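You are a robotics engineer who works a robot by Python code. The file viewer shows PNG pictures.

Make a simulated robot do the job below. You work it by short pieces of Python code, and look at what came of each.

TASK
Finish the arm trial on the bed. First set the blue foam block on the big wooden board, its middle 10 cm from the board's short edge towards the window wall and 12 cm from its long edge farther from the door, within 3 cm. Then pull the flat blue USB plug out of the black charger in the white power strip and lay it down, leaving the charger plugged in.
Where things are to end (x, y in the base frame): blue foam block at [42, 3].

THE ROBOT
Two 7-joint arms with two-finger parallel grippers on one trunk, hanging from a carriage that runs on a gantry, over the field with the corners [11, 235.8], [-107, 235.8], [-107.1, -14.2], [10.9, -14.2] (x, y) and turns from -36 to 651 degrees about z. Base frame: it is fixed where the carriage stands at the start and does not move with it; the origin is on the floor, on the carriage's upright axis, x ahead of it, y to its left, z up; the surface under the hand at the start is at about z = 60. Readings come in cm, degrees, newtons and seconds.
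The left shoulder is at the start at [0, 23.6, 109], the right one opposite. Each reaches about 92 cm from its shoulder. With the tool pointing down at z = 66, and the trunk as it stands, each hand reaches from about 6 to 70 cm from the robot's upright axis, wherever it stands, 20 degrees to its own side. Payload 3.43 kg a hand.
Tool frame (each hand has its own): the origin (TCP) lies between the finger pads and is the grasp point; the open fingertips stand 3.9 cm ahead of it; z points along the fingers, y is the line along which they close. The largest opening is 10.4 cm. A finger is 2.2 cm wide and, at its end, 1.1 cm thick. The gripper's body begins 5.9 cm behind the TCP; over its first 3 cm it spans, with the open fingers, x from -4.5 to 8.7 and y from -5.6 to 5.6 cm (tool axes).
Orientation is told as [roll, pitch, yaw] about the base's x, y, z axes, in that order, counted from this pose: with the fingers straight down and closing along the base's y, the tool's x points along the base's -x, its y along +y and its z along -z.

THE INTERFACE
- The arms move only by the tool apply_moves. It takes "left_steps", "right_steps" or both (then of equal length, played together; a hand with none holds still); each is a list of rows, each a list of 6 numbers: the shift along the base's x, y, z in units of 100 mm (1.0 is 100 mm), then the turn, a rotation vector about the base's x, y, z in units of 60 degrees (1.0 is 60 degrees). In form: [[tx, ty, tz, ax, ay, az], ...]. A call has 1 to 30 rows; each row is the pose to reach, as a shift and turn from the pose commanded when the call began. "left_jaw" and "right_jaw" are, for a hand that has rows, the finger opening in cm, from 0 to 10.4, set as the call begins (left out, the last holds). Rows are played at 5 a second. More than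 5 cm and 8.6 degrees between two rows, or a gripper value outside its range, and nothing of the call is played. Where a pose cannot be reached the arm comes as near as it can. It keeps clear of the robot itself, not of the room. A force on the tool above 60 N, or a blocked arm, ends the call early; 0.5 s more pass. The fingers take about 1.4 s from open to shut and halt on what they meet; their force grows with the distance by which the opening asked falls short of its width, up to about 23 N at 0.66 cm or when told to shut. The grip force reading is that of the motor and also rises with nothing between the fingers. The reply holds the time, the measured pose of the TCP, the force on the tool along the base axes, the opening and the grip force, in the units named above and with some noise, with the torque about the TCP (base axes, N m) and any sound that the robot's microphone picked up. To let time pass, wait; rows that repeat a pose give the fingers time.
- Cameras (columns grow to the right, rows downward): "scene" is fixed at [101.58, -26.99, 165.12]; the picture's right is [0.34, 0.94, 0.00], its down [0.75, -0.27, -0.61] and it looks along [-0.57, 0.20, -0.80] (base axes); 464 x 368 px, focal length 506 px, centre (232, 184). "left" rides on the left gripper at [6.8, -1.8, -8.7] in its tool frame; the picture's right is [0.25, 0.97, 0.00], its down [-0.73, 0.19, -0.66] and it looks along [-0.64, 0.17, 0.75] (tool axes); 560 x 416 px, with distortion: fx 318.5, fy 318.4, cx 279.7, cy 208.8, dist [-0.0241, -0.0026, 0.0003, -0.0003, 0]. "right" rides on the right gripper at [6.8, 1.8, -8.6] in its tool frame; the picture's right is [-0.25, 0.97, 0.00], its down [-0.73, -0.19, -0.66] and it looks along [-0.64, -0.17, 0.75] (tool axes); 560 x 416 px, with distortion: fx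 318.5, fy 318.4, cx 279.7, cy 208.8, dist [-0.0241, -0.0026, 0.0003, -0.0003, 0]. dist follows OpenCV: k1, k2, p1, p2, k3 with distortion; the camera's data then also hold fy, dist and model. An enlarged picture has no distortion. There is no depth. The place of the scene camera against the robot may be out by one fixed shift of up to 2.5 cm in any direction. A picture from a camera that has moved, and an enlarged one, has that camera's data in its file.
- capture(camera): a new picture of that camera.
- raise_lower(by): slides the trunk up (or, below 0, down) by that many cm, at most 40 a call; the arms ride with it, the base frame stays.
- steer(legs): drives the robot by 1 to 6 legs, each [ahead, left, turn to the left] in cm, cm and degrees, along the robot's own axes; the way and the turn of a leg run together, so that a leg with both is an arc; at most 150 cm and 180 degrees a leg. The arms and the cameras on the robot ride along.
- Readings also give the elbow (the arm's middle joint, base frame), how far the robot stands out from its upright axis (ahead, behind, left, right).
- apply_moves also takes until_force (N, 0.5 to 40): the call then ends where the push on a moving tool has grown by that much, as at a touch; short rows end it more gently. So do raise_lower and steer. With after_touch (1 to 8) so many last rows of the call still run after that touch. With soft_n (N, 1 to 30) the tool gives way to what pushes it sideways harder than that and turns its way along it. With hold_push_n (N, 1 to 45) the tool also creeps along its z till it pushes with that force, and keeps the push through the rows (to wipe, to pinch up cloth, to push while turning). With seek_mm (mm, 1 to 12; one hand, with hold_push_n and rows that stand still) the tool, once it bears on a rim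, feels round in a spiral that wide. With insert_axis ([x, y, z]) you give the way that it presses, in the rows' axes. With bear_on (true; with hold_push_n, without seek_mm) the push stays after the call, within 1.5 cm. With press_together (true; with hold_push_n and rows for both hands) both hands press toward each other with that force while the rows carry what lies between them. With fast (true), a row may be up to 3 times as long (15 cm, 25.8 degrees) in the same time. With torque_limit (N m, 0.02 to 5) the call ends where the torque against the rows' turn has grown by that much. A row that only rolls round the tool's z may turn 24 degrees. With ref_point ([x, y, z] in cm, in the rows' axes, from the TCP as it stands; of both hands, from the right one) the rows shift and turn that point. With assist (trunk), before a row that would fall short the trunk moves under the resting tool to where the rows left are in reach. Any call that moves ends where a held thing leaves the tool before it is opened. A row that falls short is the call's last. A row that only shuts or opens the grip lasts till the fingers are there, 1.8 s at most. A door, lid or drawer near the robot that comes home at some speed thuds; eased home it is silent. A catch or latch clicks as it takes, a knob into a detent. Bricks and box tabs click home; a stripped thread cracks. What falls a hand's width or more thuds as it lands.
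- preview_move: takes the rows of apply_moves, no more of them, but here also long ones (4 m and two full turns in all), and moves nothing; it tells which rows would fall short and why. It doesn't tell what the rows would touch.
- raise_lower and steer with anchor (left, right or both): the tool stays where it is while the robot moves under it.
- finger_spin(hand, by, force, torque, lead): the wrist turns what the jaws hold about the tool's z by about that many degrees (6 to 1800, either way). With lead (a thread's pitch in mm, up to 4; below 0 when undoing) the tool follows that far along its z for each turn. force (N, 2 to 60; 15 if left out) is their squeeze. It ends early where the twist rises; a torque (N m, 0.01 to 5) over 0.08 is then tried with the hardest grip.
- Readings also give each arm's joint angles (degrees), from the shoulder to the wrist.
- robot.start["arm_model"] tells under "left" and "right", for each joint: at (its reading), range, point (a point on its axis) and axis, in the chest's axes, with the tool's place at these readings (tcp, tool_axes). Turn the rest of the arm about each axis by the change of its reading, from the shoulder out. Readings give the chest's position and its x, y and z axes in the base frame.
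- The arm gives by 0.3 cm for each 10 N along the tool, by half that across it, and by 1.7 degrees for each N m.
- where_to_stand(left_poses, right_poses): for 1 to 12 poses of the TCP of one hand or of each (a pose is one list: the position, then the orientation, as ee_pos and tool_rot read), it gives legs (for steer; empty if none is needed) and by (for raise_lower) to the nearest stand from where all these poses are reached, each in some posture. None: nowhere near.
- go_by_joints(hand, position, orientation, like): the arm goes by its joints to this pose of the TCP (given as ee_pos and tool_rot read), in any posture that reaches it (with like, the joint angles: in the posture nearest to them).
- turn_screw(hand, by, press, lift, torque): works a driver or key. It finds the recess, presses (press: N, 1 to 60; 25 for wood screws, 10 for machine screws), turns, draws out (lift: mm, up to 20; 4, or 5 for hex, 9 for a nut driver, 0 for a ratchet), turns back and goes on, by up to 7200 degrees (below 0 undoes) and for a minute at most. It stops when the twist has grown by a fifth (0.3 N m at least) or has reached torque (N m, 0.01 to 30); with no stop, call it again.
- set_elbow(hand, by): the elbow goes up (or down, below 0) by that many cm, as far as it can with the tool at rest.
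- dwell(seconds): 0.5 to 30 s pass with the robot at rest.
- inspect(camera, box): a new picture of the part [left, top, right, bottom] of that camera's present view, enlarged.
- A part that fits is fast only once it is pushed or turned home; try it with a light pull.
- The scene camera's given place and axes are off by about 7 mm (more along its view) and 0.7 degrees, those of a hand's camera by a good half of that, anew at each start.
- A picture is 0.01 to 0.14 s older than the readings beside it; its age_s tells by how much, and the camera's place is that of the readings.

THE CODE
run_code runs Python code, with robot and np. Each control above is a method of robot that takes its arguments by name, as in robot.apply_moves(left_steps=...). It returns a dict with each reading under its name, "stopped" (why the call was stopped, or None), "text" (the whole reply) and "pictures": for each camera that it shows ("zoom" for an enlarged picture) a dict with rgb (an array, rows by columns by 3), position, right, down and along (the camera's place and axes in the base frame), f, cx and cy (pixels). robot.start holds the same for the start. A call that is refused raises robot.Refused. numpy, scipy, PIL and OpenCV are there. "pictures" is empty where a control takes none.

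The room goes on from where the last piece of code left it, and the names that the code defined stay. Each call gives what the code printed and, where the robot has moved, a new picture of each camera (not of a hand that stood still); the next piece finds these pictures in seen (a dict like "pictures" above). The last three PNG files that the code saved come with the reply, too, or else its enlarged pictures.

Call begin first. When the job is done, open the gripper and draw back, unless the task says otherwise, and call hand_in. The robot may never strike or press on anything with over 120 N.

Request:
begin()

```text
The code runs in /workdir/runs/start0.
t: 0.0
left_ee_pos: [46.56, 10.27, 83.04]
left_tool_rot: [0.0, 0.0, 0.0]
left_force: [-1.2, -0.8, 0.0]
left_torque: [-0.02, 0.01, -0.04]
left_finger_gap: 10.39
left_gripper_force: 0.1
left_joint angles: [-15.9, -10.6, 77.1, 51.5, 105.8, 163.9, 121.7]
left_elbow: [12.87, 20.06, 90.02]
right_ee_pos: [33.25, -22.79, 82.3]
right_tool_rot: [0.0, 0.0, 0.0]
right_force: [0.2, -0.8, 0.0]
right_torque: [-0.01, 0.02, -0.01]
right_finger_gap: 10.38
right_gripper_force: 0.1
right_joint angles: [-1.3, -59.0, 92.7, 84.4, 105.8, 163.9, 107.2]
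right_elbow: [-2.06, -23.64, 89.07]
trunk travel left (down, up): [-18.3, 45.7]
robot x, y, heading: [0.27, 0.28, -0.0]
stands out: [52.8, 21.2, 32.4, 30.8]
chest position: [0.02, 0.05, 109.01]
chest axes: [[1.0, 0.0, 0.0], [0.0, 1.0, 0.0], [0.0, 0.0, 1.0]]
at 0 s; pictures: scene, right, left
```

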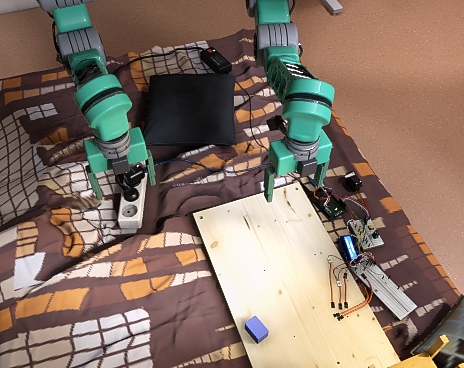

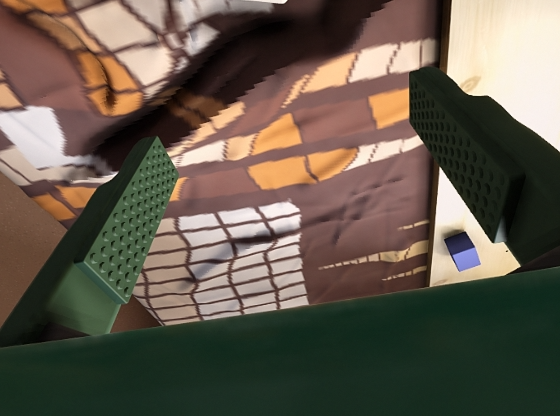

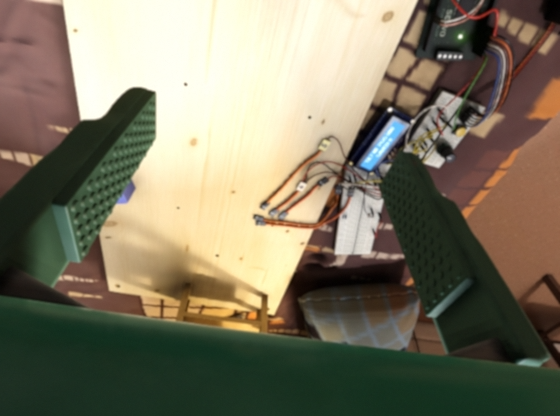

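```python
import numpy as np, cv2
from PIL import Image
print(robot.start.keys())
for k,v in robot.start['pictures'].items():
    print(k,{a:(b if a!='rgb' else b.shape) for a,b in v.items()})
print(robot.start['arm_model'])
r=robot.inspect(camera='scene',box=[80,140,190,250])
Image.fromarray(r['pictures']['zoom']['rgb']).save('a.png')
print({a:(b if a!='rgb' else b.shape) for a,b in r['pictures']['zoom'].items()})
r=robot.inspect(camera='scene',box=[180,160,420,368])
Image.fromarray(r['pictures']['zoom']['rgb']).save('b.png')
r=robot.inspect(camera='scene',box=[0,0,464,368])
Image.fromarray(r['pictures']['zoom']['rgb']).save('c.png')
```

```text
dict_keys(['stopped', 'text', 't', 'left_ee_pos', 'left_tool_rot', 'left_force', 'left_torque', 'left_finger_gap', 'left_gripper_force', 'left_joint angles', 'left_elbow', 'right_ee_pos', 'right_tool_rot', 'right_force', 'right_torque', 'right_finger_gap', 'right_gripper_force', 'right_joint angles', 'right_elbow', 'trunk travel left (down, up)', 'robot x, y, heading', 'stands out', 'chest position', 'chest axes', 'pictures', 'arm_model'])
scene {'position': array([101.58, -26.99, 165.12]), 'right': array([0.3357, 0.942 , 0.    ]), 'down': array([ 0.7496, -0.2671, -0.6056]), 'along': array([-0.5705,  0.2033, -0.7957]), 'f': 505.5, 'cx': 232.0, 'cy': 184.0, 'age_s': 0.016, 'rgb': (368, 464, 3)}
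right {'position': array([ 26.44, -21.02,  90.89]), 'right': array([ 0.2532,  0.9674, -0.001 ]), 'down': array([ 0.7286, -0.1901,  0.6581]), 'along': array([ 0.6364, -0.1673, -0.753 ]), 'f': 318.5, 'cx': 279.7, 'cy': 208.8, 'fy': 318.4, 'dist': array([-0.0241, -0.0026,  0.0003, -0.0003,  0.    ]), 'model': 'radial', 'age_s': 0.024, 'rgb': (416, 560, 3)}
left {'position': array([39.59,  8.6 , 91.65]), 'right': array([-2.517e-01,  9.678e-01,  2.000e-04]), 'down': array([0.7305, 0.1899, 0.6559]), 'along': array([ 0.6348,  0.1652, -0.7549]), 'f': 318.5, 'cx': 279.7, 'cy': 208.8, 'fy': 318.4, 'dist': array([-0.0241, -0.0026,  0.0003, -0.0003,  0.    ]), 'model': 'radial', 'age_s': 0.026, 'rgb': (416, 560, 3)}
{'left': {'at': [-15.93, -10.59, 77.14, 51.48, 105.82, 163.86, 121.72], 'range': [[-107.0, 107.0], [-66.0, 124.0], [-26.0, 95.0], [2.0, 147.0], [-164.0, 164.0], [-164.0, 164.0], [-172.0, 172.0]], 'point': [[0.0, 23.59, 10.28], [0.0, 23.59, 0.0], [-2.86, 24.41, -15.89], [12.84, 19.93, -18.89], [24.77, 16.52, -16.54], [46.51, 10.32, -4.5], [46.5, 10.32, -11.5]], 'axis': [[0.0, 0.0, 1.0], [-0.2744, -0.9616, 0.0], [-0.2744, -0.9616, 0.0], [-0.2744, -0.9616, 0.0], [-0.8488, 0.2422, -0.4699], [-0.7362, 0.4556, 0.5004], [0.0002, -0.0001, 1.0]], 'slides': [False, False, False, False, False, False, False], 'tcp': [46.5, 10.32, -25.95], 'tool_axes': [[-1.0, 0.0006, 0.0002], [0.0006, 1.0, 0.0001], [-0.0002, 0.0001, -1.0]]}, 'right': {'at': [-1.34, -58.98, 92.66, 84.38, 105.84, 163.86, 107.18], 'range': [[-107.0, 107.0], [-66.0, 124.0], [-26.0, 95.0], [2.0, 147.0], [-164.0, 164.0], [-164.0, 164.0], [-172.0, 172.0]], 'point': [[0.0, -23.59, 10.28], [0.0, -23.59, 0.0], [-13.85, -23.92, -8.33], [-1.77, -23.63, -19.71], [10.63, -23.34, -17.35], [33.22, -22.81, -5.31], [33.22, -22.81, -12.31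]], 'axis': [[0.0, 0.0, -1.0], [0.0234, -0.9997, 0.0], [0.0234, -0.9997, 0.0], [0.0234, -0.9997, 0.0], [0.8822, 0.0207, 0.4703], [0.8275, 0.2557, -0.4999], [0.0002, 0.0002, -1.0]], 'slides': [False, False, False, False, False, False, False], 'tcp': [33.23, -22.81, -26.75], 'tool_axes': [[-1.0, 0.0002, -0.0002], [0.0002, 1.0, 0.0002], [0.0002, 0.0002, -1.0]]}}
{'position': array([101.58, -26.99, 165.12]), 'right': array([0.3357, 0.942 , 0.    ]), 'down': array([ 0.7496, -0.2671, -0.6056]), 'along': array([-0.5705,  0.2033, -0.7957]), 'f': 1691.2, 'cx': 556.5, 'cy': 147.2, 'age_s': 0.016, 'rgb': (368, 464, 3)}
at 0 s; pictures: a.png, b.png, c.png
```

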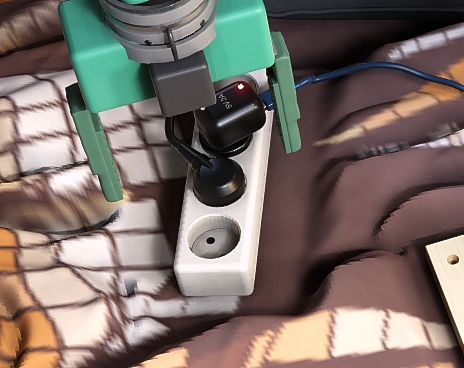

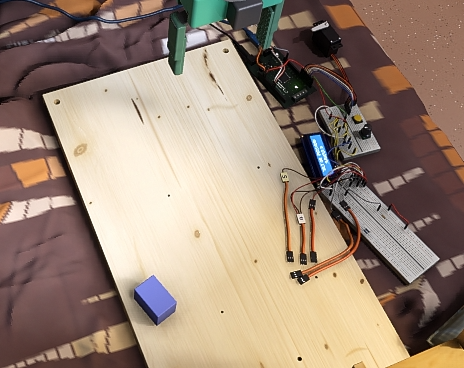

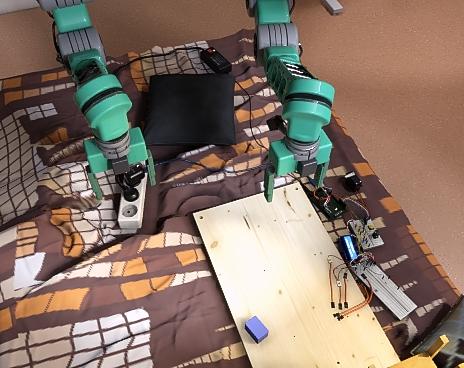

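```python
from scipy.spatial.transform import Rotation as R
def ray(p,u,v):
    f=p['f'];fy=p.get('fy',f)
    if 'dist' in p and p.get('dist') is not None:
        K=np.array([[f,0,p['cx']],[0,fy,p['cy']],[0,0,1]])
        x,y=cv2.undistortPoints(np.array([[[u,v]]],float),K,np.array(p['dist'],float))[0,0]
    else:
        x=(u-p['cx'])/f;y=(v-p['cy'])/fy
    d=np.array(p['along'])+x*np.array(p['right'])+y*np.array(p['down'])
    return np.array(p['position'],float),d/np.linalg.norm(d)
def onz(p,u,v,z):
    o,d=ray(p,u,v);return o+d*(z-o[2])/d[2]
def proj(p,X):
    X=np.array(X,float)-p['position']
    x=X@p['right']/(X@p['along']);y=X@p['down']/(X@p['along'])
    if 'dist' in p and p.get('dist') is not None:
        k1,k2,p1,p2,k3=p['dist'];r2=x*x+y*y
        s=1+k1*r2+k2*r2*r2
        x,y=x*s+2*p1*x*y+p2*(r2+2*x*x),y*s+p1*(r2+2*y*y)+2*p2*x*y
    return np.array([p['cx']+p['f']*x,p['cy']+p.get('fy',p['f'])*y])
def tri(*obs):
    A=np.zeros((3,3));b=np.zeros(3);rs=[]
    for p,u,v in obs:
        o,d=ray(p,u,v);M=np.eye(3)-np.outer(d,d);A+=M;b+=M@o;rs.append((o,M))
    X=np.linalg.solve(A,b)
    return X.round(2),[round(float(np.linalg.norm(M@(X-o))),2) for o,M in rs]
S=robot.start['pictures']
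for n,(u,v) in dict(c1=(193,212),c2=(299,181),block=(257,326),stripend=(131,222),charger=(133,172),le=(253,367),re=(399,362)).items():
    print(n,[onz(S['scene'],u,v,z).round(1) for z in (58,60,63,66)])
print(tri((S['scene'],257,326),(S['right'],463,257)))
print(tri((S['scene'],328,258),(S['left'],325,145)))
print(tri((S['scene'],309,212),(S['left'],387,16)))
print(tri((S['scene'],267,271),(S['left'],185,84)))
```

```text
c1 [array([ 29.9, -12. ,  58. ]), array([ 31.2, -12.3,  60. ]), array([ 33.2, -12.7,  63. ]), array([ 35.3, -13.1,  66. ])]
c2 [array([29.8, 17.6, 58. ]), array([31.2, 16.8, 60. ]), array([33.2, 15.5, 63. ]), array([35.2, 14.3, 66. ])]
block [array([63.5, -7.6, 58. ]), array([64.2, -8. , 60. ]), array([65.3, -8.5, 63. ]), array([66.3, -9. , 66. ])]
stripend [array([ 27.6, -27.6,  58. ]), array([ 28.9, -27.6,  60. ]), array([ 31. , -27.6,  63. ]), array([ 33.1, -27.6,  66. ])]
charger [array([ 11.9, -23.5,  58. ]), array([ 13.6, -23.6,  60. ]), array([ 16.1, -23.7,  63. ]), array([ 18.6, -23.8,  66. ])]
le [array([ 71.5, -11.6,  58. ]), array([ 72. , -11.9,  60. ]), array([ 72.9, -12.3,  63. ]), array([ 73.7, -12.8,  66. ])]
re [array([80.8, 17.6, 58. ]), array([81.2, 16.8, 60. ]), array([81.8, 15.6, 63. ]), array([82.4, 14.3, 66. ])]
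(array([64.75, -6.94, 62.78]), [1.53, 1.53])
(array([54.71, 15.62, 60.99]), [2.07, 2.07])
(array([41.93, 16.38, 61.86]), [1.89, 1.89])
(array([52.7 ,  0.74, 58.5 ]), [1.52, 1.52])
at 0 s; pictures: none, as the robot has not moved
```

```python
last=robot.start
def upd(r):
    global last
    if 'left_ee_pos' in r: last=r
    return r
def show(r,hands=('left','right')):
    print('stopped:',r.get('stopped'),'t',r.get('t'))
    for h in hands:
        print(h,r[h+'_ee_pos'],r[h+'_tool_rot'],'F',r[h+'_force'],'T',r[h+'_torque'],'gap',r[h+'_finger_gap'],'gf',r[h+'_gripper_force'],'elb',r[h+'_elbow'])
    for l in r['text'].split('\n'):
        if any(w in l.lower() for w in('sound','short','heard','click','thud','stop')): print('  >',l)
def Rof(rpy): return R.from_euler('xyz',rpy,degrees=True)
R0=np.diag([-1.,1,-1])
def toolR(rpy): return Rof(rpy).as_matrix()@R0
def rows_to(hand,pos=None,rot=None,step=3.0,astep=6.0,n=None,settle=0):
    p0=np.array(last[hand+'_ee_pos'],float);r0=Rof(last[hand+'_tool_rot'])
    dp=np.zeros(3) if pos is None else np.array(pos,float)-p0
    dr=np.zeros(3) if rot is None else (Rof(rot)*r0.inv()).as_rotvec(degrees=True)
    if n is None: n=int(max(1,np.ceil(np.linalg.norm(dp)/step),np.ceil(np.linalg.norm(dr)/astep)))
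    rows=[list(np.r_[dp*(i+1)/n/10,dr*(i+1)/n/60]) for i in range(n)]
    return [[float(x) for x in r] for r in rows+[rows[-1]]*settle]
def goto(hand,pos=None,rot=None,jaw=None,step=3.0,astep=6.0,settle=0,quiet=False,**kw):
    a={hand+'_steps':rows_to(hand,pos,rot,step,astep,settle=settle)}
    if jaw is not None:a[hand+'_jaw']=jaw
    r=upd(robot.apply_moves(**a,**kw))
    if not quiet: show(r,(hand,))
    return r
def prev(hand,pos=None,rot=None):
    r=robot.preview_move(**{hand+'_steps':rows_to(hand,pos,rot)});print(r['text']);return r
def save(p,name,scale=1):
    im=Image.fromarray(p['rgb'])
    if scale!=1: im=im.resize((int(im.width*scale),int(im.height*scale)),Image.LANCZOS)
    im.save(name)
def cap(c): 
    r=robot.capture(camera=c);return r['pictures'][c]
def zoom(c,box,name=None,scale=1):
    p=robot.inspect(camera=c,box=[int(x) for x in box])['pictures']['zoom']
    if name: save(p,name,scale)
    return p
prev('left',[58,-4,80],[0,0,0])
prev('left',[65,-7,62],[0,0,20])
prev('right',[65,-7,62],[0,0,20])
```

```text
every row is in reach
left hand would fall short: row 8, 9, 10, 11 (row 8: joint 7 at its end (1 is at the shoulder); short by 2.7 cm and 2.0 degrees; no clear posture reaches the last pose from here; with assist the robot looks for a place from which the rows are in reach)
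right hand would fall short: row 14 (row 14: the arm is stretched; short by 1.1 cm and 0.0 degrees; the last pose is in reach with the trunk moved by -5.0 cm; with assist the robot looks for a place from which the rows are in reach)
at 0 s; pictures: scene
```

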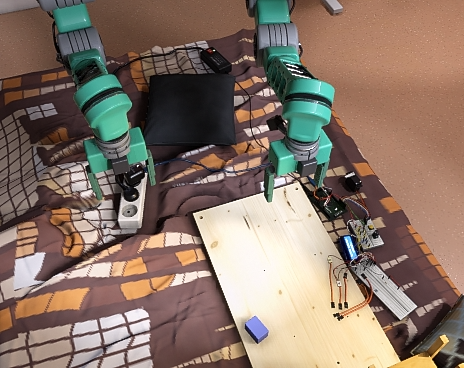

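```python
r=goto('left',[55,-3,80],[0,10,0])
L1=r['pictures']['left']
prev('right',[22,-22.8,84],[0,35,0])
```

```text
stopped: None t 1.8
left [54.86, -2.93, 80.07] [0.1, 10.1, 0.1] F [-0.1, -0.7, 0.4] T [0.0, -0.03, 0.02] gap 10.39 gf 0.1 elb [24.37, 12.23, 97.53]
Traceback (most recent call last):
  File "code4", line 3, in <module>
    L1=r['pictures']['left']
       ~~~~~~~~~~~~~^^^^^^^^
KeyError: 'left'
at 2 s; pictures: scene, left
```

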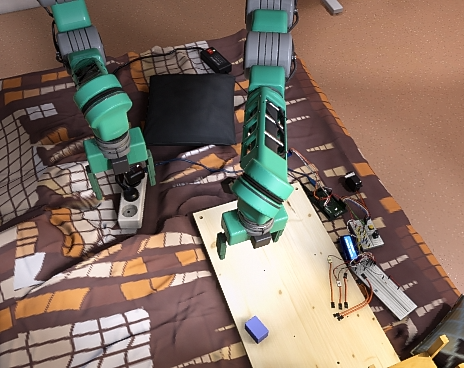

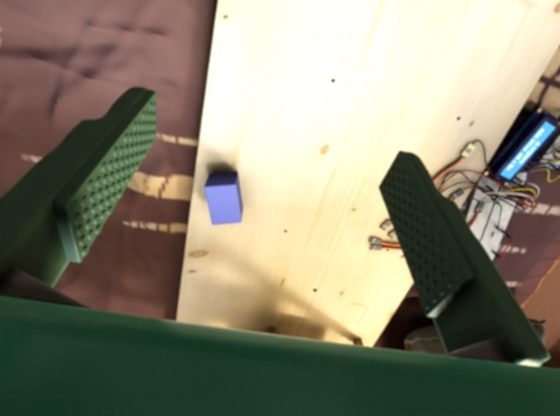

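```python
L1=seen['left']
print(r['pictures'].keys())
print(tri((L1,333,80),(S['left'],185,84)))
print(tri((L1,458,118),(S['left'],309,117)))
print(tri((L1,285.5,231),(S['left'],178,207)))
print(tri((L1,315,290),(S['left'],217,255)))
print(tri((L1,226,16.5),(S['left'],75,30)))
Z1=zoom('left',[175,150,275,250],'a.png')
prev('right',[22,-22.8,84],[0,35,0])
```

```text
dict_keys([])
(array([52.7 ,  2.41, 60.15]), [0.0, 0.0])
(array([52.92, 15.24, 60.2 ]), [0.01, 0.01])
(array([69.34,  2.54, 59.99]), [0.05, 0.05])
(array([77.5 ,  8.71, 60.06]), [0.04, 0.04])
(array([50.23, -7.5 , 60.12]), [0.02, 0.02])
right hand would fall short: row 1, 2, 3, 4, 5, 6 (row 1: joint 3, 6 at its end (1 is at the shoulder); short by 1.0 cm and 3.0 degrees; the last pose is in reach with the trunk moved by 20.0 cm; with assist the robot looks for a place from which the rows are in reach)
at 2 s; pictures: scene, a.png
```

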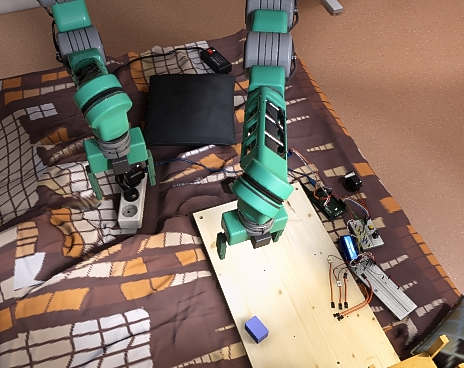

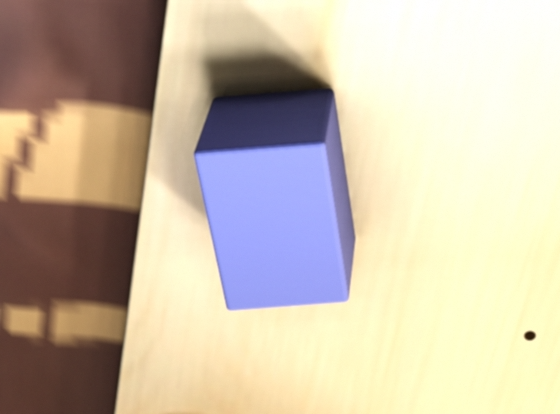

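```python
for uv in [(215,98),(332,89),(355,240)]: print('bot',onz(Z1,*uv,60.1).round(2))
for z in (62.5,63,63.5):
    print(z,[onz(Z1,*uv,z).round(2)[:2] for uv in [(195,152),(326,143),(349,300),(228,309)]])
print('left edge',[onz(L1,*uv,60.1).round(1) for uv in [(217,2),(198,150),(177,318)]])
print('right edge',[onz(S['left'],*uv,60.1).round(1) for uv in [(417,2),(362,118),(275,310)]])
print('scene',onz(S['scene'],267,271,60.1))
```

```text
bot [64.19 -6.81 60.1 ]
bot [63.3  -4.09 60.1 ]
bot [67.4  -2.72 60.1 ]
62.5 [array([64.45, -6.89]), array([63.55, -4.02]), array([67.68, -2.69]), array([68.6 , -5.53])]
63 [array([64.18, -6.85]), array([63.29, -4.04]), array([67.35, -2.72]), array([68.24, -5.51])]
63.5 [array([63.91, -6.81]), array([63.03, -4.05]), array([67.01, -2.76]), array([67.89, -5.5 ])]
left edge [array([49.4, -8.3, 60.1]), array([61.9, -8.2, 60.1]), array([86.4, -8. , 60.1])]
right edge [array([40.7, 20.9, 60.1]), array([51.6, 20.7, 60.1]), array([89.9, 20.8, 60.1])]
scene [52.77149845 -1.01847803 60.1       ]
at 2 s; pictures: none, as the robot has not moved
```

```python
prev('left',[65.8,-4.8,64.5],[0,0,18])
prev('right',[65.8,-4.8,64.5],[0,0,18])
print(robot.where_to_stand(left_poses=[[65.8,-4.8,64.5,0,0,18],[65.8,-4.8,72,0,0,18],[42,3.3,64.5,0,0,18],[42,3.3,72,0,0,18]])['text'])
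print(last['left_joint angles'])
```

```text
left hand would fall short: row 4, 5, 6, 7 (row 4: joint 7 at its end (1 is at the shoulder); short by 1.9 cm and 2.0 degrees; no clear posture reaches the last pose from here; with assist the robot looks for a place from which the rows are in reach)
right hand would fall short: row 9, 10, 11, 12, 13, 14 (row 9: the arm would meet the other arm; short by 2.1 cm and 1.0 degrees; no clear posture reaches the last pose from here; with assist the robot looks for a place from which the rows are in reach)
legs: [[10.63, -14.21, 0.0], [0.0, 0.0, -15.0]]
by: 0.0
[-24.4, 38.8, 37.8, 24.9, 127.6, 143.6, 148.9]
at 2 s; pictures: scene
```

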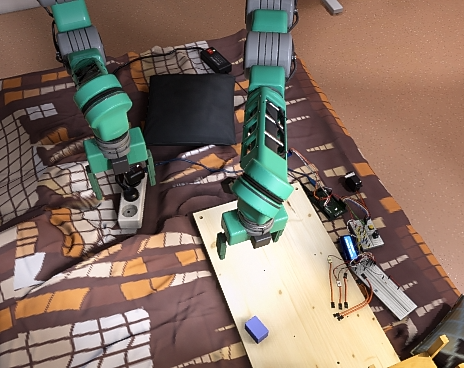

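```python
prev('left',[65.8,-4.8,64.5],[0,0,-72])
w=robot.where_to_stand(left_poses=[[65.8,-4.8,64.5,0,0,-72],[65.8,-4.8,72,0,0,-72],[42,3.3,64.5,0,0,-72],[42,3.3,72,0,0,-72]]);print(w['text'])
w=robot.where_to_stand(right_poses=[[65.8,-4.8,64.5,0,0,18],[65.8,-4.8,72,0,0,18],[42,3.3,64.5,0,0,18],[42,3.3,72,0,0,18]]);print(w['text'])
```

```text
left hand would fall short: row 8, 9, 10, 11, 12, 13 (row 8: the arm is stretched; short by 1.5 cm and 5.0 degrees; no clear posture reaches the last pose from here; with assist the robot looks for a place from which the rows are in reach)
legs: [[10.63, -14.21, 0.0], [0.0, 0.0, -15.0]]
by: 0.0
legs: [[10.63, 7.5, 0.0], [0.0, 0.0, 15.0]]
by: 0.0
at 2 s; pictures: scene
```

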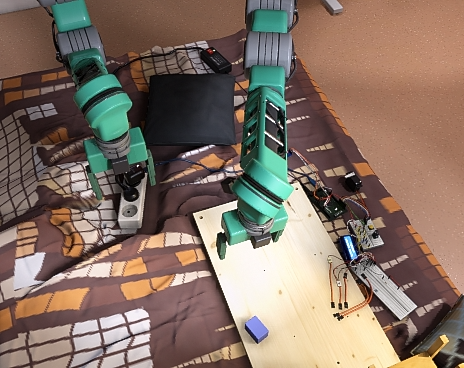

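```python
r=upd(robot.steer(legs=[[9,-12,0]]));show(r);print(r['robot x, y, heading'])
prev('left',[65.8,-4.8,72],[0,0,18])
prev('left',[65.8,-4.8,64.5],[0,0,18])
```

```text
stopped: None t 3.7
left [63.65, -14.98, 79.98] [0.0, 10.0, 0.1] F [0.3, -0.1, -0.2] T [0.01, -0.01, -0.02] gap 10.39 gf 0.0 elb [33.14, 0.59, 97.29]
right [42.14, -34.81, 82.3] [0.0, 0.0, 0.0] F [0.2, -0.2, 0.5] T [-0.01, 0.02, 0.04] gap 10.38 gf 0.1 elb [6.98, -35.61, 89.38]
[9.07, -12.24, -0.2]
every row is in reach
left hand would fall short: row 7 (row 7: joint 7 at its end (1 is at the shoulder); short by 0.6 cm and 1.0 degrees; another posture of the arm reaches the last pose; with assist the robot looks for a place from which the rows are in reach)
at 4 s; pictures: scene, right, left
```

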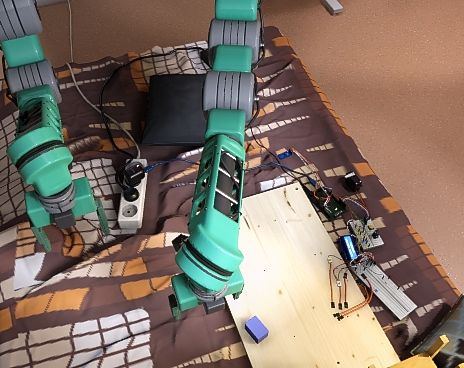

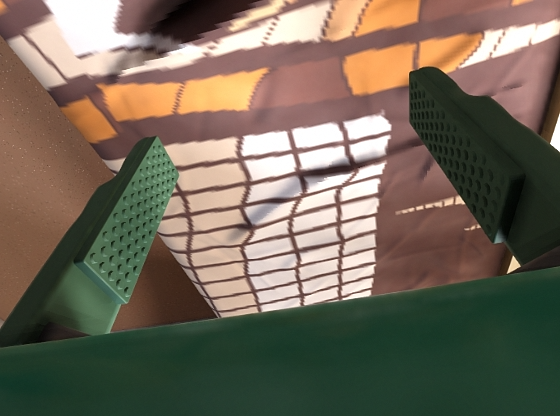

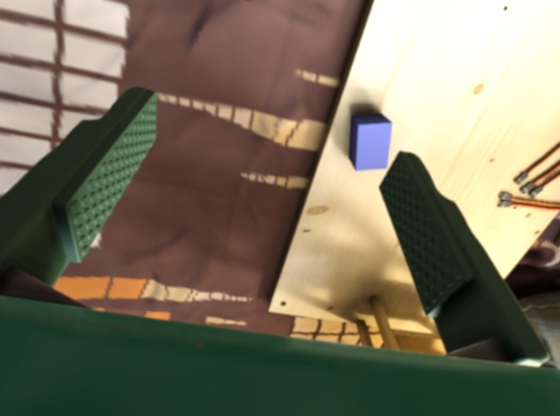

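```python
L2=seen['left'];S2=seen['scene']
ZS1=zoom('scene',[100,140,180,240],'a.png',2)
ZS2=zoom('scene',[60,20,330,240],'b.png',2)
r=goto('left',[65.8,-4.8,73],[0,0,18],jaw=7)
print(r['left_joint angles'])
prev('left',[65.8,-4.8,64.6],[0,0,18])
```

```text
stopped: None t 5.1
left [65.91, -4.65, 72.87] [0.0, -0.1, 17.9] F [-0.5, 0.2, 0.3] T [-0.02, -0.03, 0.02] gap 6.99 gf 0.0 elb [29.89, 5.64, 89.63]
[-16.0, 22.3, 35.7, 44.9, 133.4, 129.2, 167.4]
left hand would fall short: row 3 (row 3: joint 7 at its end (1 is at the shoulder); short by 0.6 cm and 0.0 degrees; another posture of the arm reaches the last pose; with assist the robot looks for a place from which the rows are in reach)
at 5 s; pictures: scene, left, a.png, b.png
```

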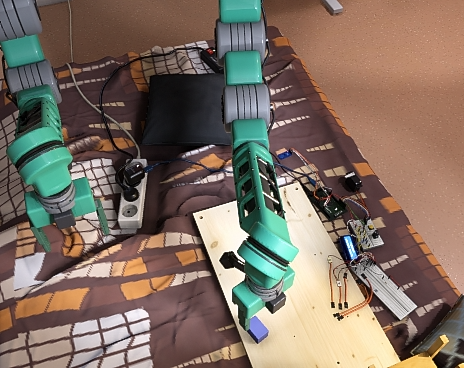

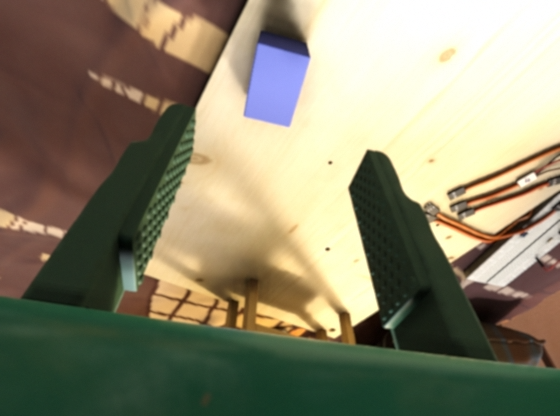

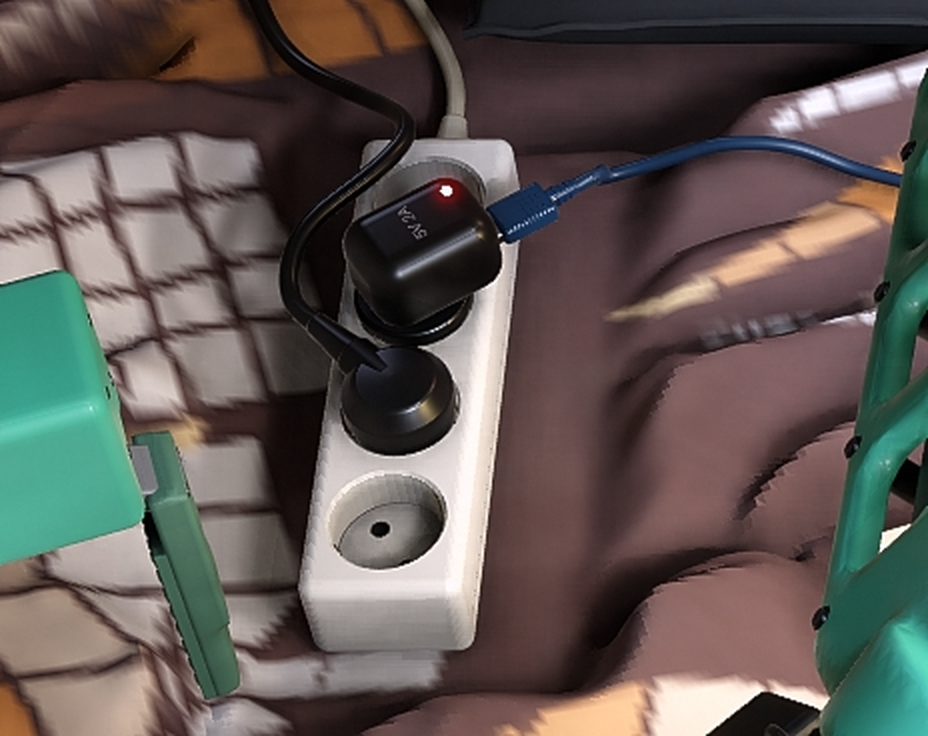

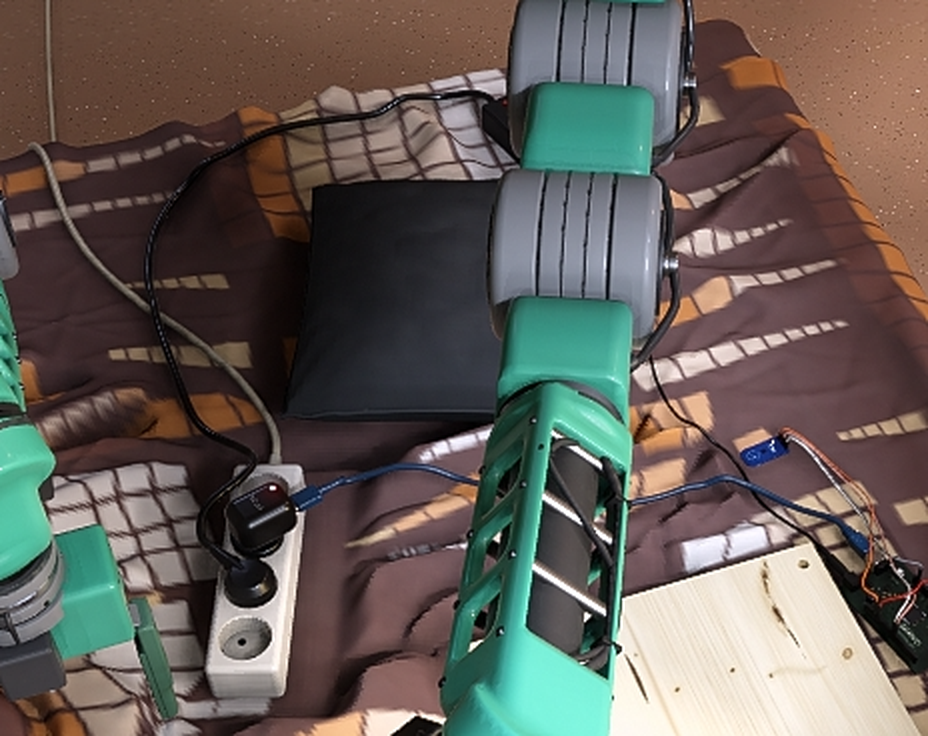

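```python
L3=seen['left']
Z3=zoom('left',[230,20,330,135],'a.png')
r=upd(robot.raise_lower(by=-6,anchor='both'));show(r);print(r['left_joint angles'],r['right_joint angles'])
prev('left',[65.8,-4.8,64.6],[0,0,18])
print([proj(Z3,X).round() for X in [[64.18,-6.85,63],[63.29,-4.04,63],[67.35,-2.72,63],[68.24,-5.51,63]]])
```

```text
stopped: None t 6.0
left [66.02, -4.75, 73.08] [0.0, -0.1, 17.8] F [-0.3, -0.5, -1.0] T [0.01, 0.01, -0.01] gap 6.99 gf 0.1 elb [29.89, 5.28, 88.64]
right [42.19, -34.82, 82.31] [0.0, 0.0, 0.0] F [0.4, 0.2, -0.2] T [-0.02, -0.03, 0.01] gap 10.38 gf 0.1 elb [7.34, -35.56, 89.41]
[-16.0, 23.1, 34.4, 47.0, 131.6, 132.0, 165.5] [-1.3, -58.4, 91.8, 84.8, 105.1, 164.7, 106.4]
every row is in reach
[array([217.,  75.]), array([404., 129.]), array([327., 378.]), array([165., 338.])]
at 6 s; pictures: scene, a.png
```

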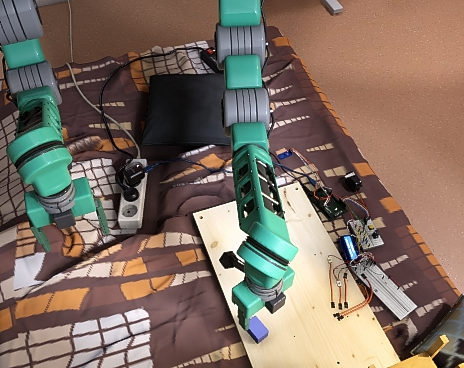

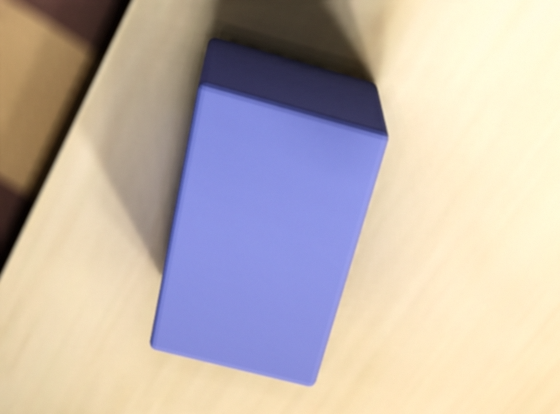

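```python
c=np.array([onz(Z3,*uv,63) for uv in [(200,85),(389,136),(315,387),(150,347)]]);print(c.round(2),c.mean(0))
print([tri((Z3,*a),(Z1,*b)) for a,b in zip([(200,85),(389,136),(315,387),(150,347)],[(195,152),(326,143),(349,300),(228,309)])])
print(last['chest position'])
bc=c.mean(0)
r=goto('left',[bc[0],bc[1],67.5],[0,0,18],step=2)
r=goto('left',[bc[0],bc[1],64.7],[0,0,18],step=1,until_force=6)
```

```text
[[64.43 -6.99 63.  ]
 [63.49 -4.17 63.  ]
 [67.6  -2.8  63.  ]
 [68.52 -5.65 63.  ]] [66.01068273 -4.90215806 63.        ]
[(array([64.63, -6.92, 62.17]), [0.01, 0.01]), (array([63.61, -4.02, 62.38]), [0.0, 0.0]), (array([67.83, -2.64, 62.34]), [0.05, 0.05]), (array([68.93, -5.53, 62.05]), [0.03, 0.03])]
[8.86, -11.85, 109.04]
stopped: None t 7.2
left [65.92, -4.9, 67.19] [0.2, 0.1, 18.1] F [-0.6, 0.0, -0.6] T [0.01, 0.0, 0.02] gap 6.99 gf 0.1 elb [29.62, 5.68, 87.17]
stopped: None t 8.7
left [66.06, -4.98, 64.92] [0.1, 0.0, 18.3] F [-0.2, 0.0, -0.1] T [0.04, 0.02, 0.02] gap 6.99 gf 0.1 elb [29.78, 5.57, 84.59]
at 9 s; pictures: scene, left
```

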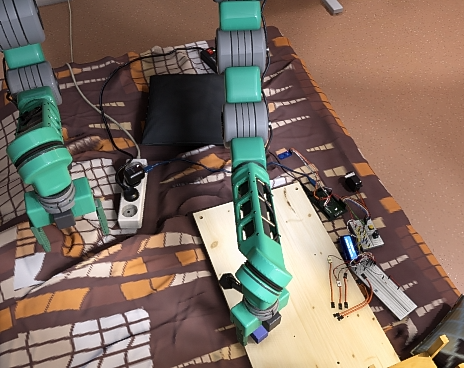

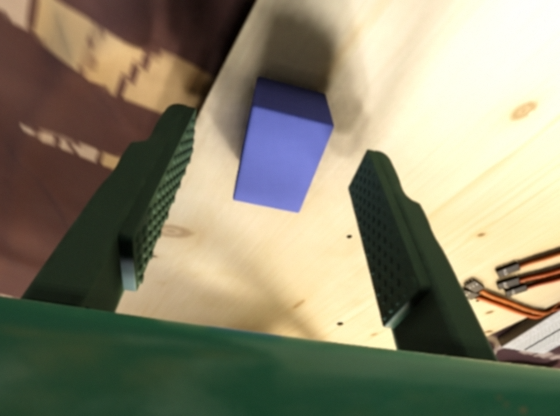

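```python
L4=seen['left']
print([tri((Z3,*a),(L4,*b)) for a,b in zip([(200,85),(389,136),(315,387),(150,347)],[(251,107),(334,125),(299,212),(233,200)])])
print([tri((Z1,*a),(L4,*b)) for a,b in zip([(195,152),(326,143),(349,300),(228,309)],[(251,107),(334,125),(299,212),(233,200)])])
print(tri((L4,349,236.5),(L1,285.5,231)))
r=goto('left',[bc[0],bc[1],64.4],[0,0,18],step=0.5,until_force=4)
Z=[[0]*6]
r=upd(robot.apply_moves(left_steps=Z*5,left_jaw=2.45));show(r,('left',))
```

```text
[(array([64.4 , -7.03, 63.21]), [0.03, 0.03]), (array([63.51, -4.13, 62.85]), [0.01, 0.01]), (array([67.67, -2.75, 62.84]), [0.0, 0.0]), (array([68.48, -5.65, 63.07]), [0.01, 0.01])]
[(array([64.86, -6.9 , 61.92]), [0.08, 0.08]), (array([63.58, -4.01, 62.52]), [0.04, 0.04]), (array([67.65, -2.7 , 62.71]), [0.09, 0.09]), (array([68.55, -5.55, 62.79]), [0.13, 0.13])]
(array([69.61,  2.61, 59.85]), [0.1, 0.1])
stopped: None t 9.6
left [66.03, -4.86, 64.4] [-0.2, -0.4, 17.8] F [0.4, -0.7, -0.7] T [0.01, 0.03, -0.02] gap 6.99 gf 0.1 elb [29.28, 5.72, 84.07]
stopped: None t 11.6
left [66.05, -4.83, 64.41] [-0.4, -0.2, 17.8] F [-0.2, 0.2, -0.3] T [-0.01, -0.02, -0.04] gap 2.42 gf 2.2 elb [29.6, 5.81, 84.56]
at 12 s; pictures: scene, left
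```

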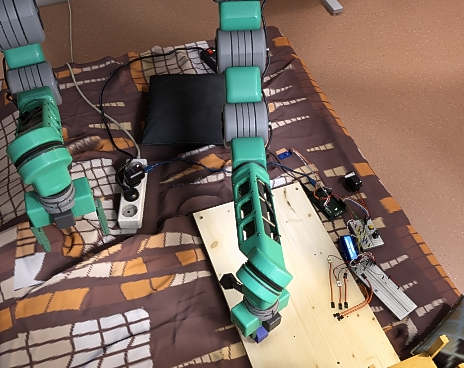

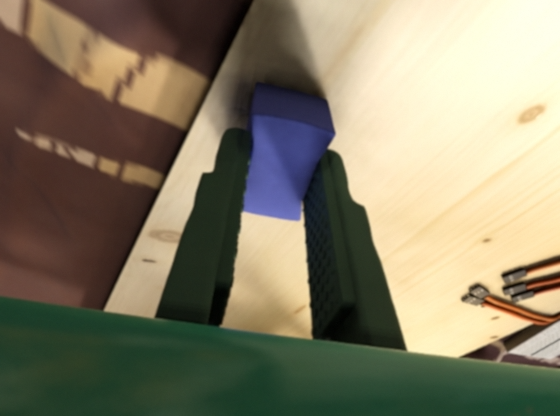

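```python
r=goto('left',[66.0,-4.85,71],[0,0,18],step=1.5)
save(cap('left'),'a.png')
prev('left',[42,3.3,71],[0,0,18])
```

```text
stopped: None t 12.9
left [65.96, -4.9, 70.79] [-0.2, 0.2, 17.8] F [-0.6, -0.8, 0.4] T [-0.01, 0.0, -0.01] gap 2.42 gf 2.2 elb [30.15, 5.55, 85.07]
every row is in reach
at 13 s; pictures: scene, left, a.png
```

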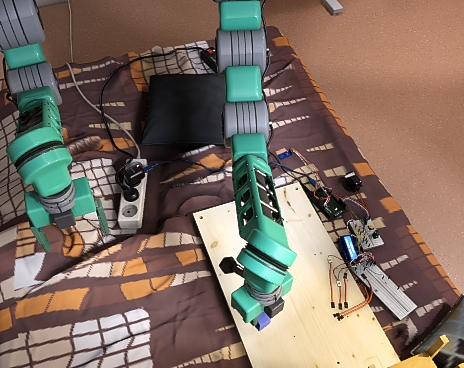

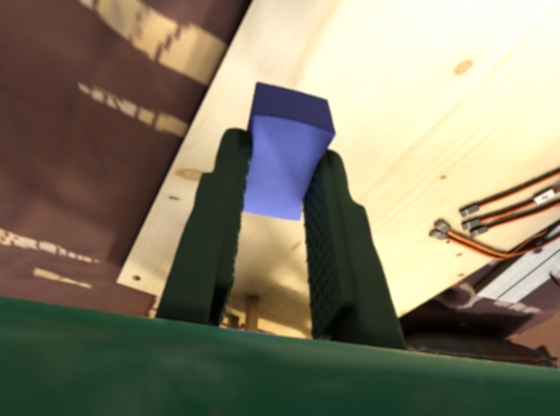

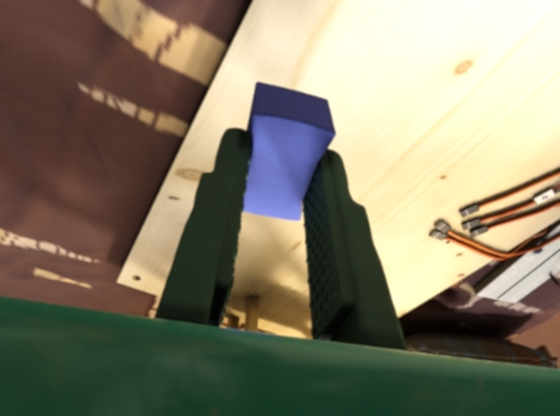

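```python
r=goto('left',[41.8,3.3,71],[0,0,10],step=2.5)
r=goto('left',[41.8,3.3,66],[0,0,10],step=1.5,settle=1)
r=goto('left',[41.8,3.3,64.35],[0,0,10],step=0.4,until_force=3,settle=1)
```

```text
stopped: None t 15.5
left [41.89, 3.34, 71.19] [-0.1, -0.3, 10.2] F [-0.5, -0.5, -0.2] T [0.01, 0.03, -0.03] gap 2.42 gf 1.5 elb [7.53, 11.95, 78.43]
stopped: None t 16.9
left [41.78, 3.31, 66.02] [0.2, 0.0, 10.2] F [0.6, 0.3, -0.4] T [0.01, 0.02, 0.0] gap 2.42 gf 1.8 elb [6.57, 12.5, 77.67]
stopped: None t 18.3
left [41.66, 3.36, 64.24] [0.2, 0.1, 9.6] F [0.5, 0.2, 0.5] T [0.01, 0.01, 0.01] gap 2.42 gf 2.7 elb [6.0, 12.66, 77.31]
at 18 s; pictures: scene, left
```

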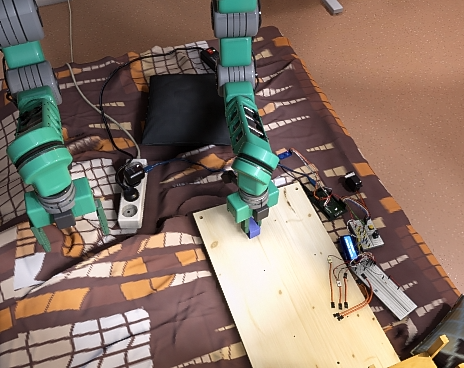

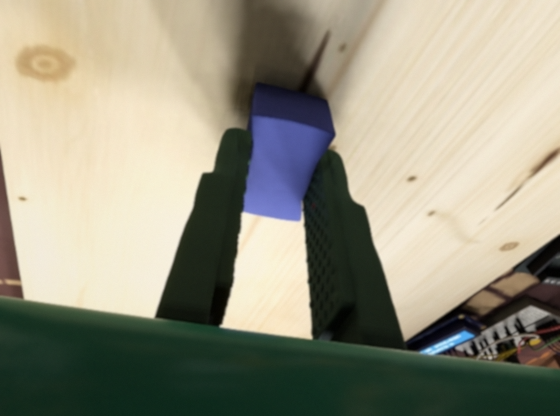

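```python
r=upd(robot.apply_moves(left_steps=Z*4,left_jaw=6.5));show(r,('left',))
r=goto('left',[41.7,3.35,74],[0,0,10],step=2)
L5=cap('left');save(L5,'a.png')
r=goto('left',[36,3.35,82],[0,0,0],step=2.5)
print(r['left_joint angles'])
```

```text
stopped: None t 20.1
left [41.67, 3.37, 64.24] [0.2, 0.1, 9.6] F [-0.1, -0.7, -0.2] T [-0.01, 0.0, 0.03] gap 6.46 gf 0.0 elb [6.0, 12.66, 77.31]
stopped: None t 21.6
left [41.76, 3.37, 74.1] [0.1, 0.1, 10.1] F [-0.8, 0.0, 0.5] T [0.0, -0.02, -0.02] gap 6.46 gf 0.2 elb [7.94, 12.14, 81.13]
stopped: None t 22.9
left [36.19, 3.14, 81.53] [-0.5, -0.2, 0.3] F [0.3, 0.2, -0.5] T [-0.01, -0.02, -0.01] gap 6.46 gf 0.1 elb [3.0, 13.4, 88.23]
  > left hand out of reach, approached as far as the arm can: row 4 (row 4: joint 2, 6 at its end (1 is at the shoulder); short by 0.4 cm and 0.0 degrees)
[-16.8, -65.8, 82.9, 101.4, 105.2, 164.9, 122.1]
at 23 s; pictures: scene, left, a.png
```

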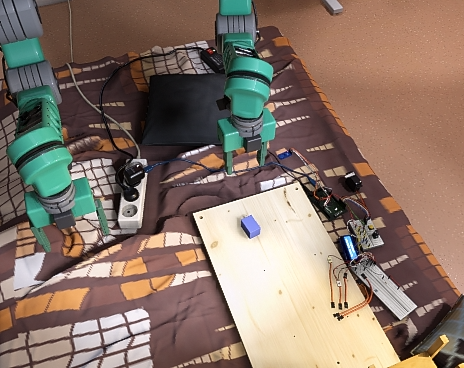

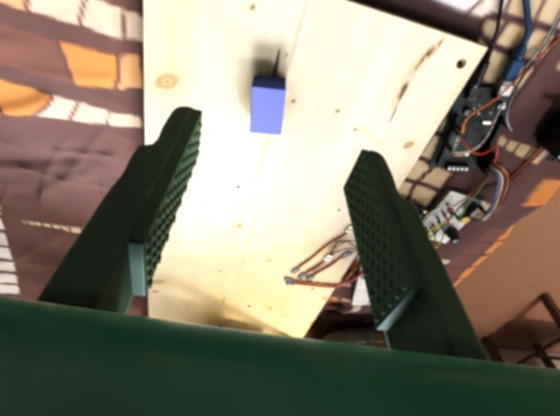

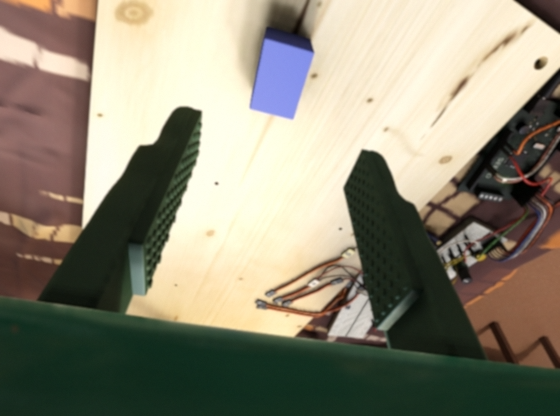

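```python
L6=seen['left']
c=np.mean([onz(L6,*uv,62.95) for uv in [(251,87),(285,90),(281,134),(250,131)]],0);print('block',c.round(1))
print('short edge',[onz(L6,*uv,60.1).round(1) for uv in [(352,1),(487,47)]],'long',[onz(L6,*uv,60.1).round(1) for uv in [(143,5),(145,140)]])
r=upd(robot.steer(legs=[[-30,0,0]]));show(r);print(r['robot x, y, heading'],r['chest position'])
```

```text
block [41.5  3.5 63. ]
short edge [array([31.9,  8.1, 60.1]), array([31.9, 20.9, 60.1])] long [array([36.5, -8.2, 60.1]), array([49.3, -8.1, 60.1])]
stopped: None t 25.3
left [5.98, 3.31, 81.63] [-0.3, 0.1, 0.5] F [0.2, -0.7, -0.2] T [0.0, 0.0, -0.01] gap 6.46 gf 0.1 elb [-27.63, 13.46, 87.9]
right [11.98, -34.68, 82.17] [0.0, 0.0, 0.1] F [-0.1, 0.5, 0.4] T [0.01, -0.03, 0.0] gap 10.38 gf 0.1 elb [-23.12, -35.64, 89.43]
[-21.39, -11.96, 0.1] [-21.16, -12.03, 109.3]
at 25 s; pictures: scene, right, left
```

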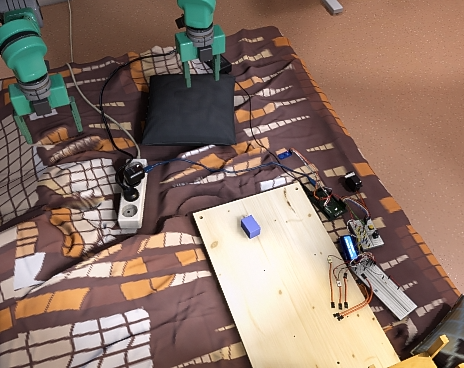

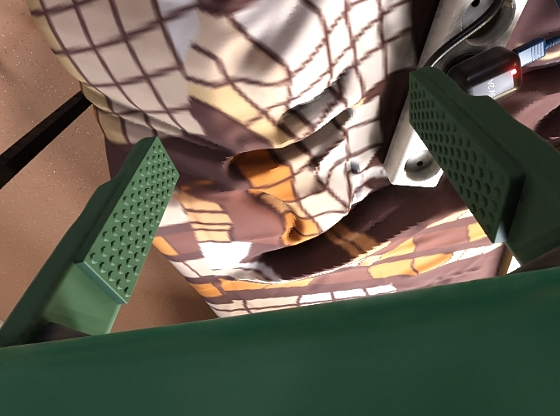

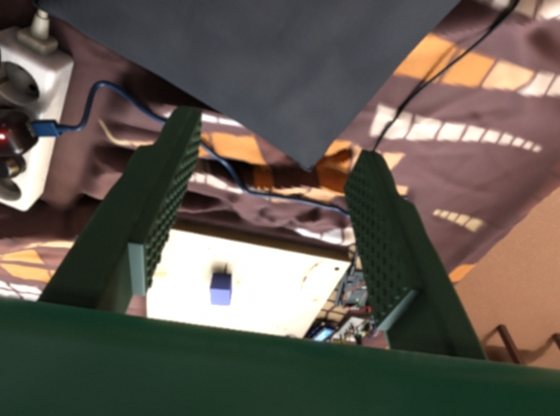

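```python
R1=seen['right'];L7=seen['left']
print(tri((R1,513,71),(L7,3,135)))
ZR1=zoom('right',[420,0,560,130],'a.png')
r=goto('right',[12.5,-19,81.5],[0,0,0],step=2.5,settle=1)
R2=cap('right')
```

```text
(array([ 17.19, -17.78,  66.28]), [0.19, 0.19])
stopped: None t 27.3
right [12.61, -19.12, 81.46] [-0.1, 0.0, 0.1] F [0.0, -0.6, 0.1] T [0.02, -0.01, 0.04] gap 10.38 gf 0.1 elb [-18.96, -34.36, 88.44]
at 27 s; pictures: scene, right, a.png
```

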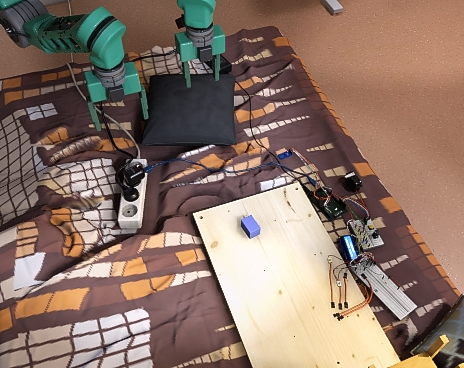

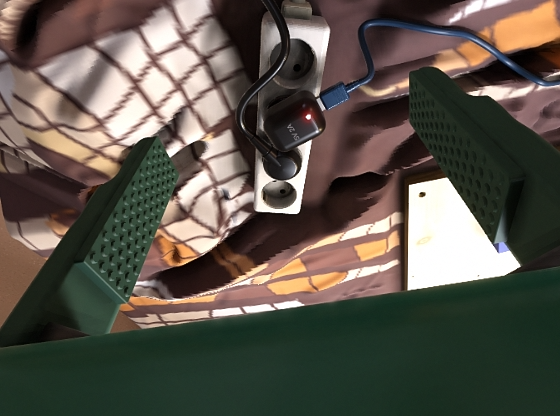

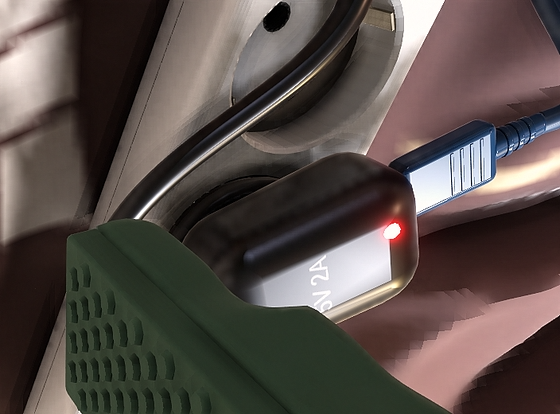

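```python
ZR2=zoom('right',[230,60,380,180],'a.png',2)
r=goto('right',[14,-11,79],[0,0,0],step=2.5,settle=1)
R3=cap('right')
u,v=proj(R3,[17,-17.5,65.5]);print(u,v)
ZR3=zoom('right',[u-85,v-65,u+85,v+65],'b.png',2)
```

```text
stopped: None t 28.7
right [13.8, -10.86, 79.04] [-0.1, 0.0, 0.1] F [-0.2, -0.4, 0.0] T [0.02, -0.01, -0.02] gap 10.38 gf 0.0 elb [-15.13, -31.31, 87.31]
205.67157319840248 130.70670217845657
at 29 s; pictures: scene, right, a.png, b.png
```

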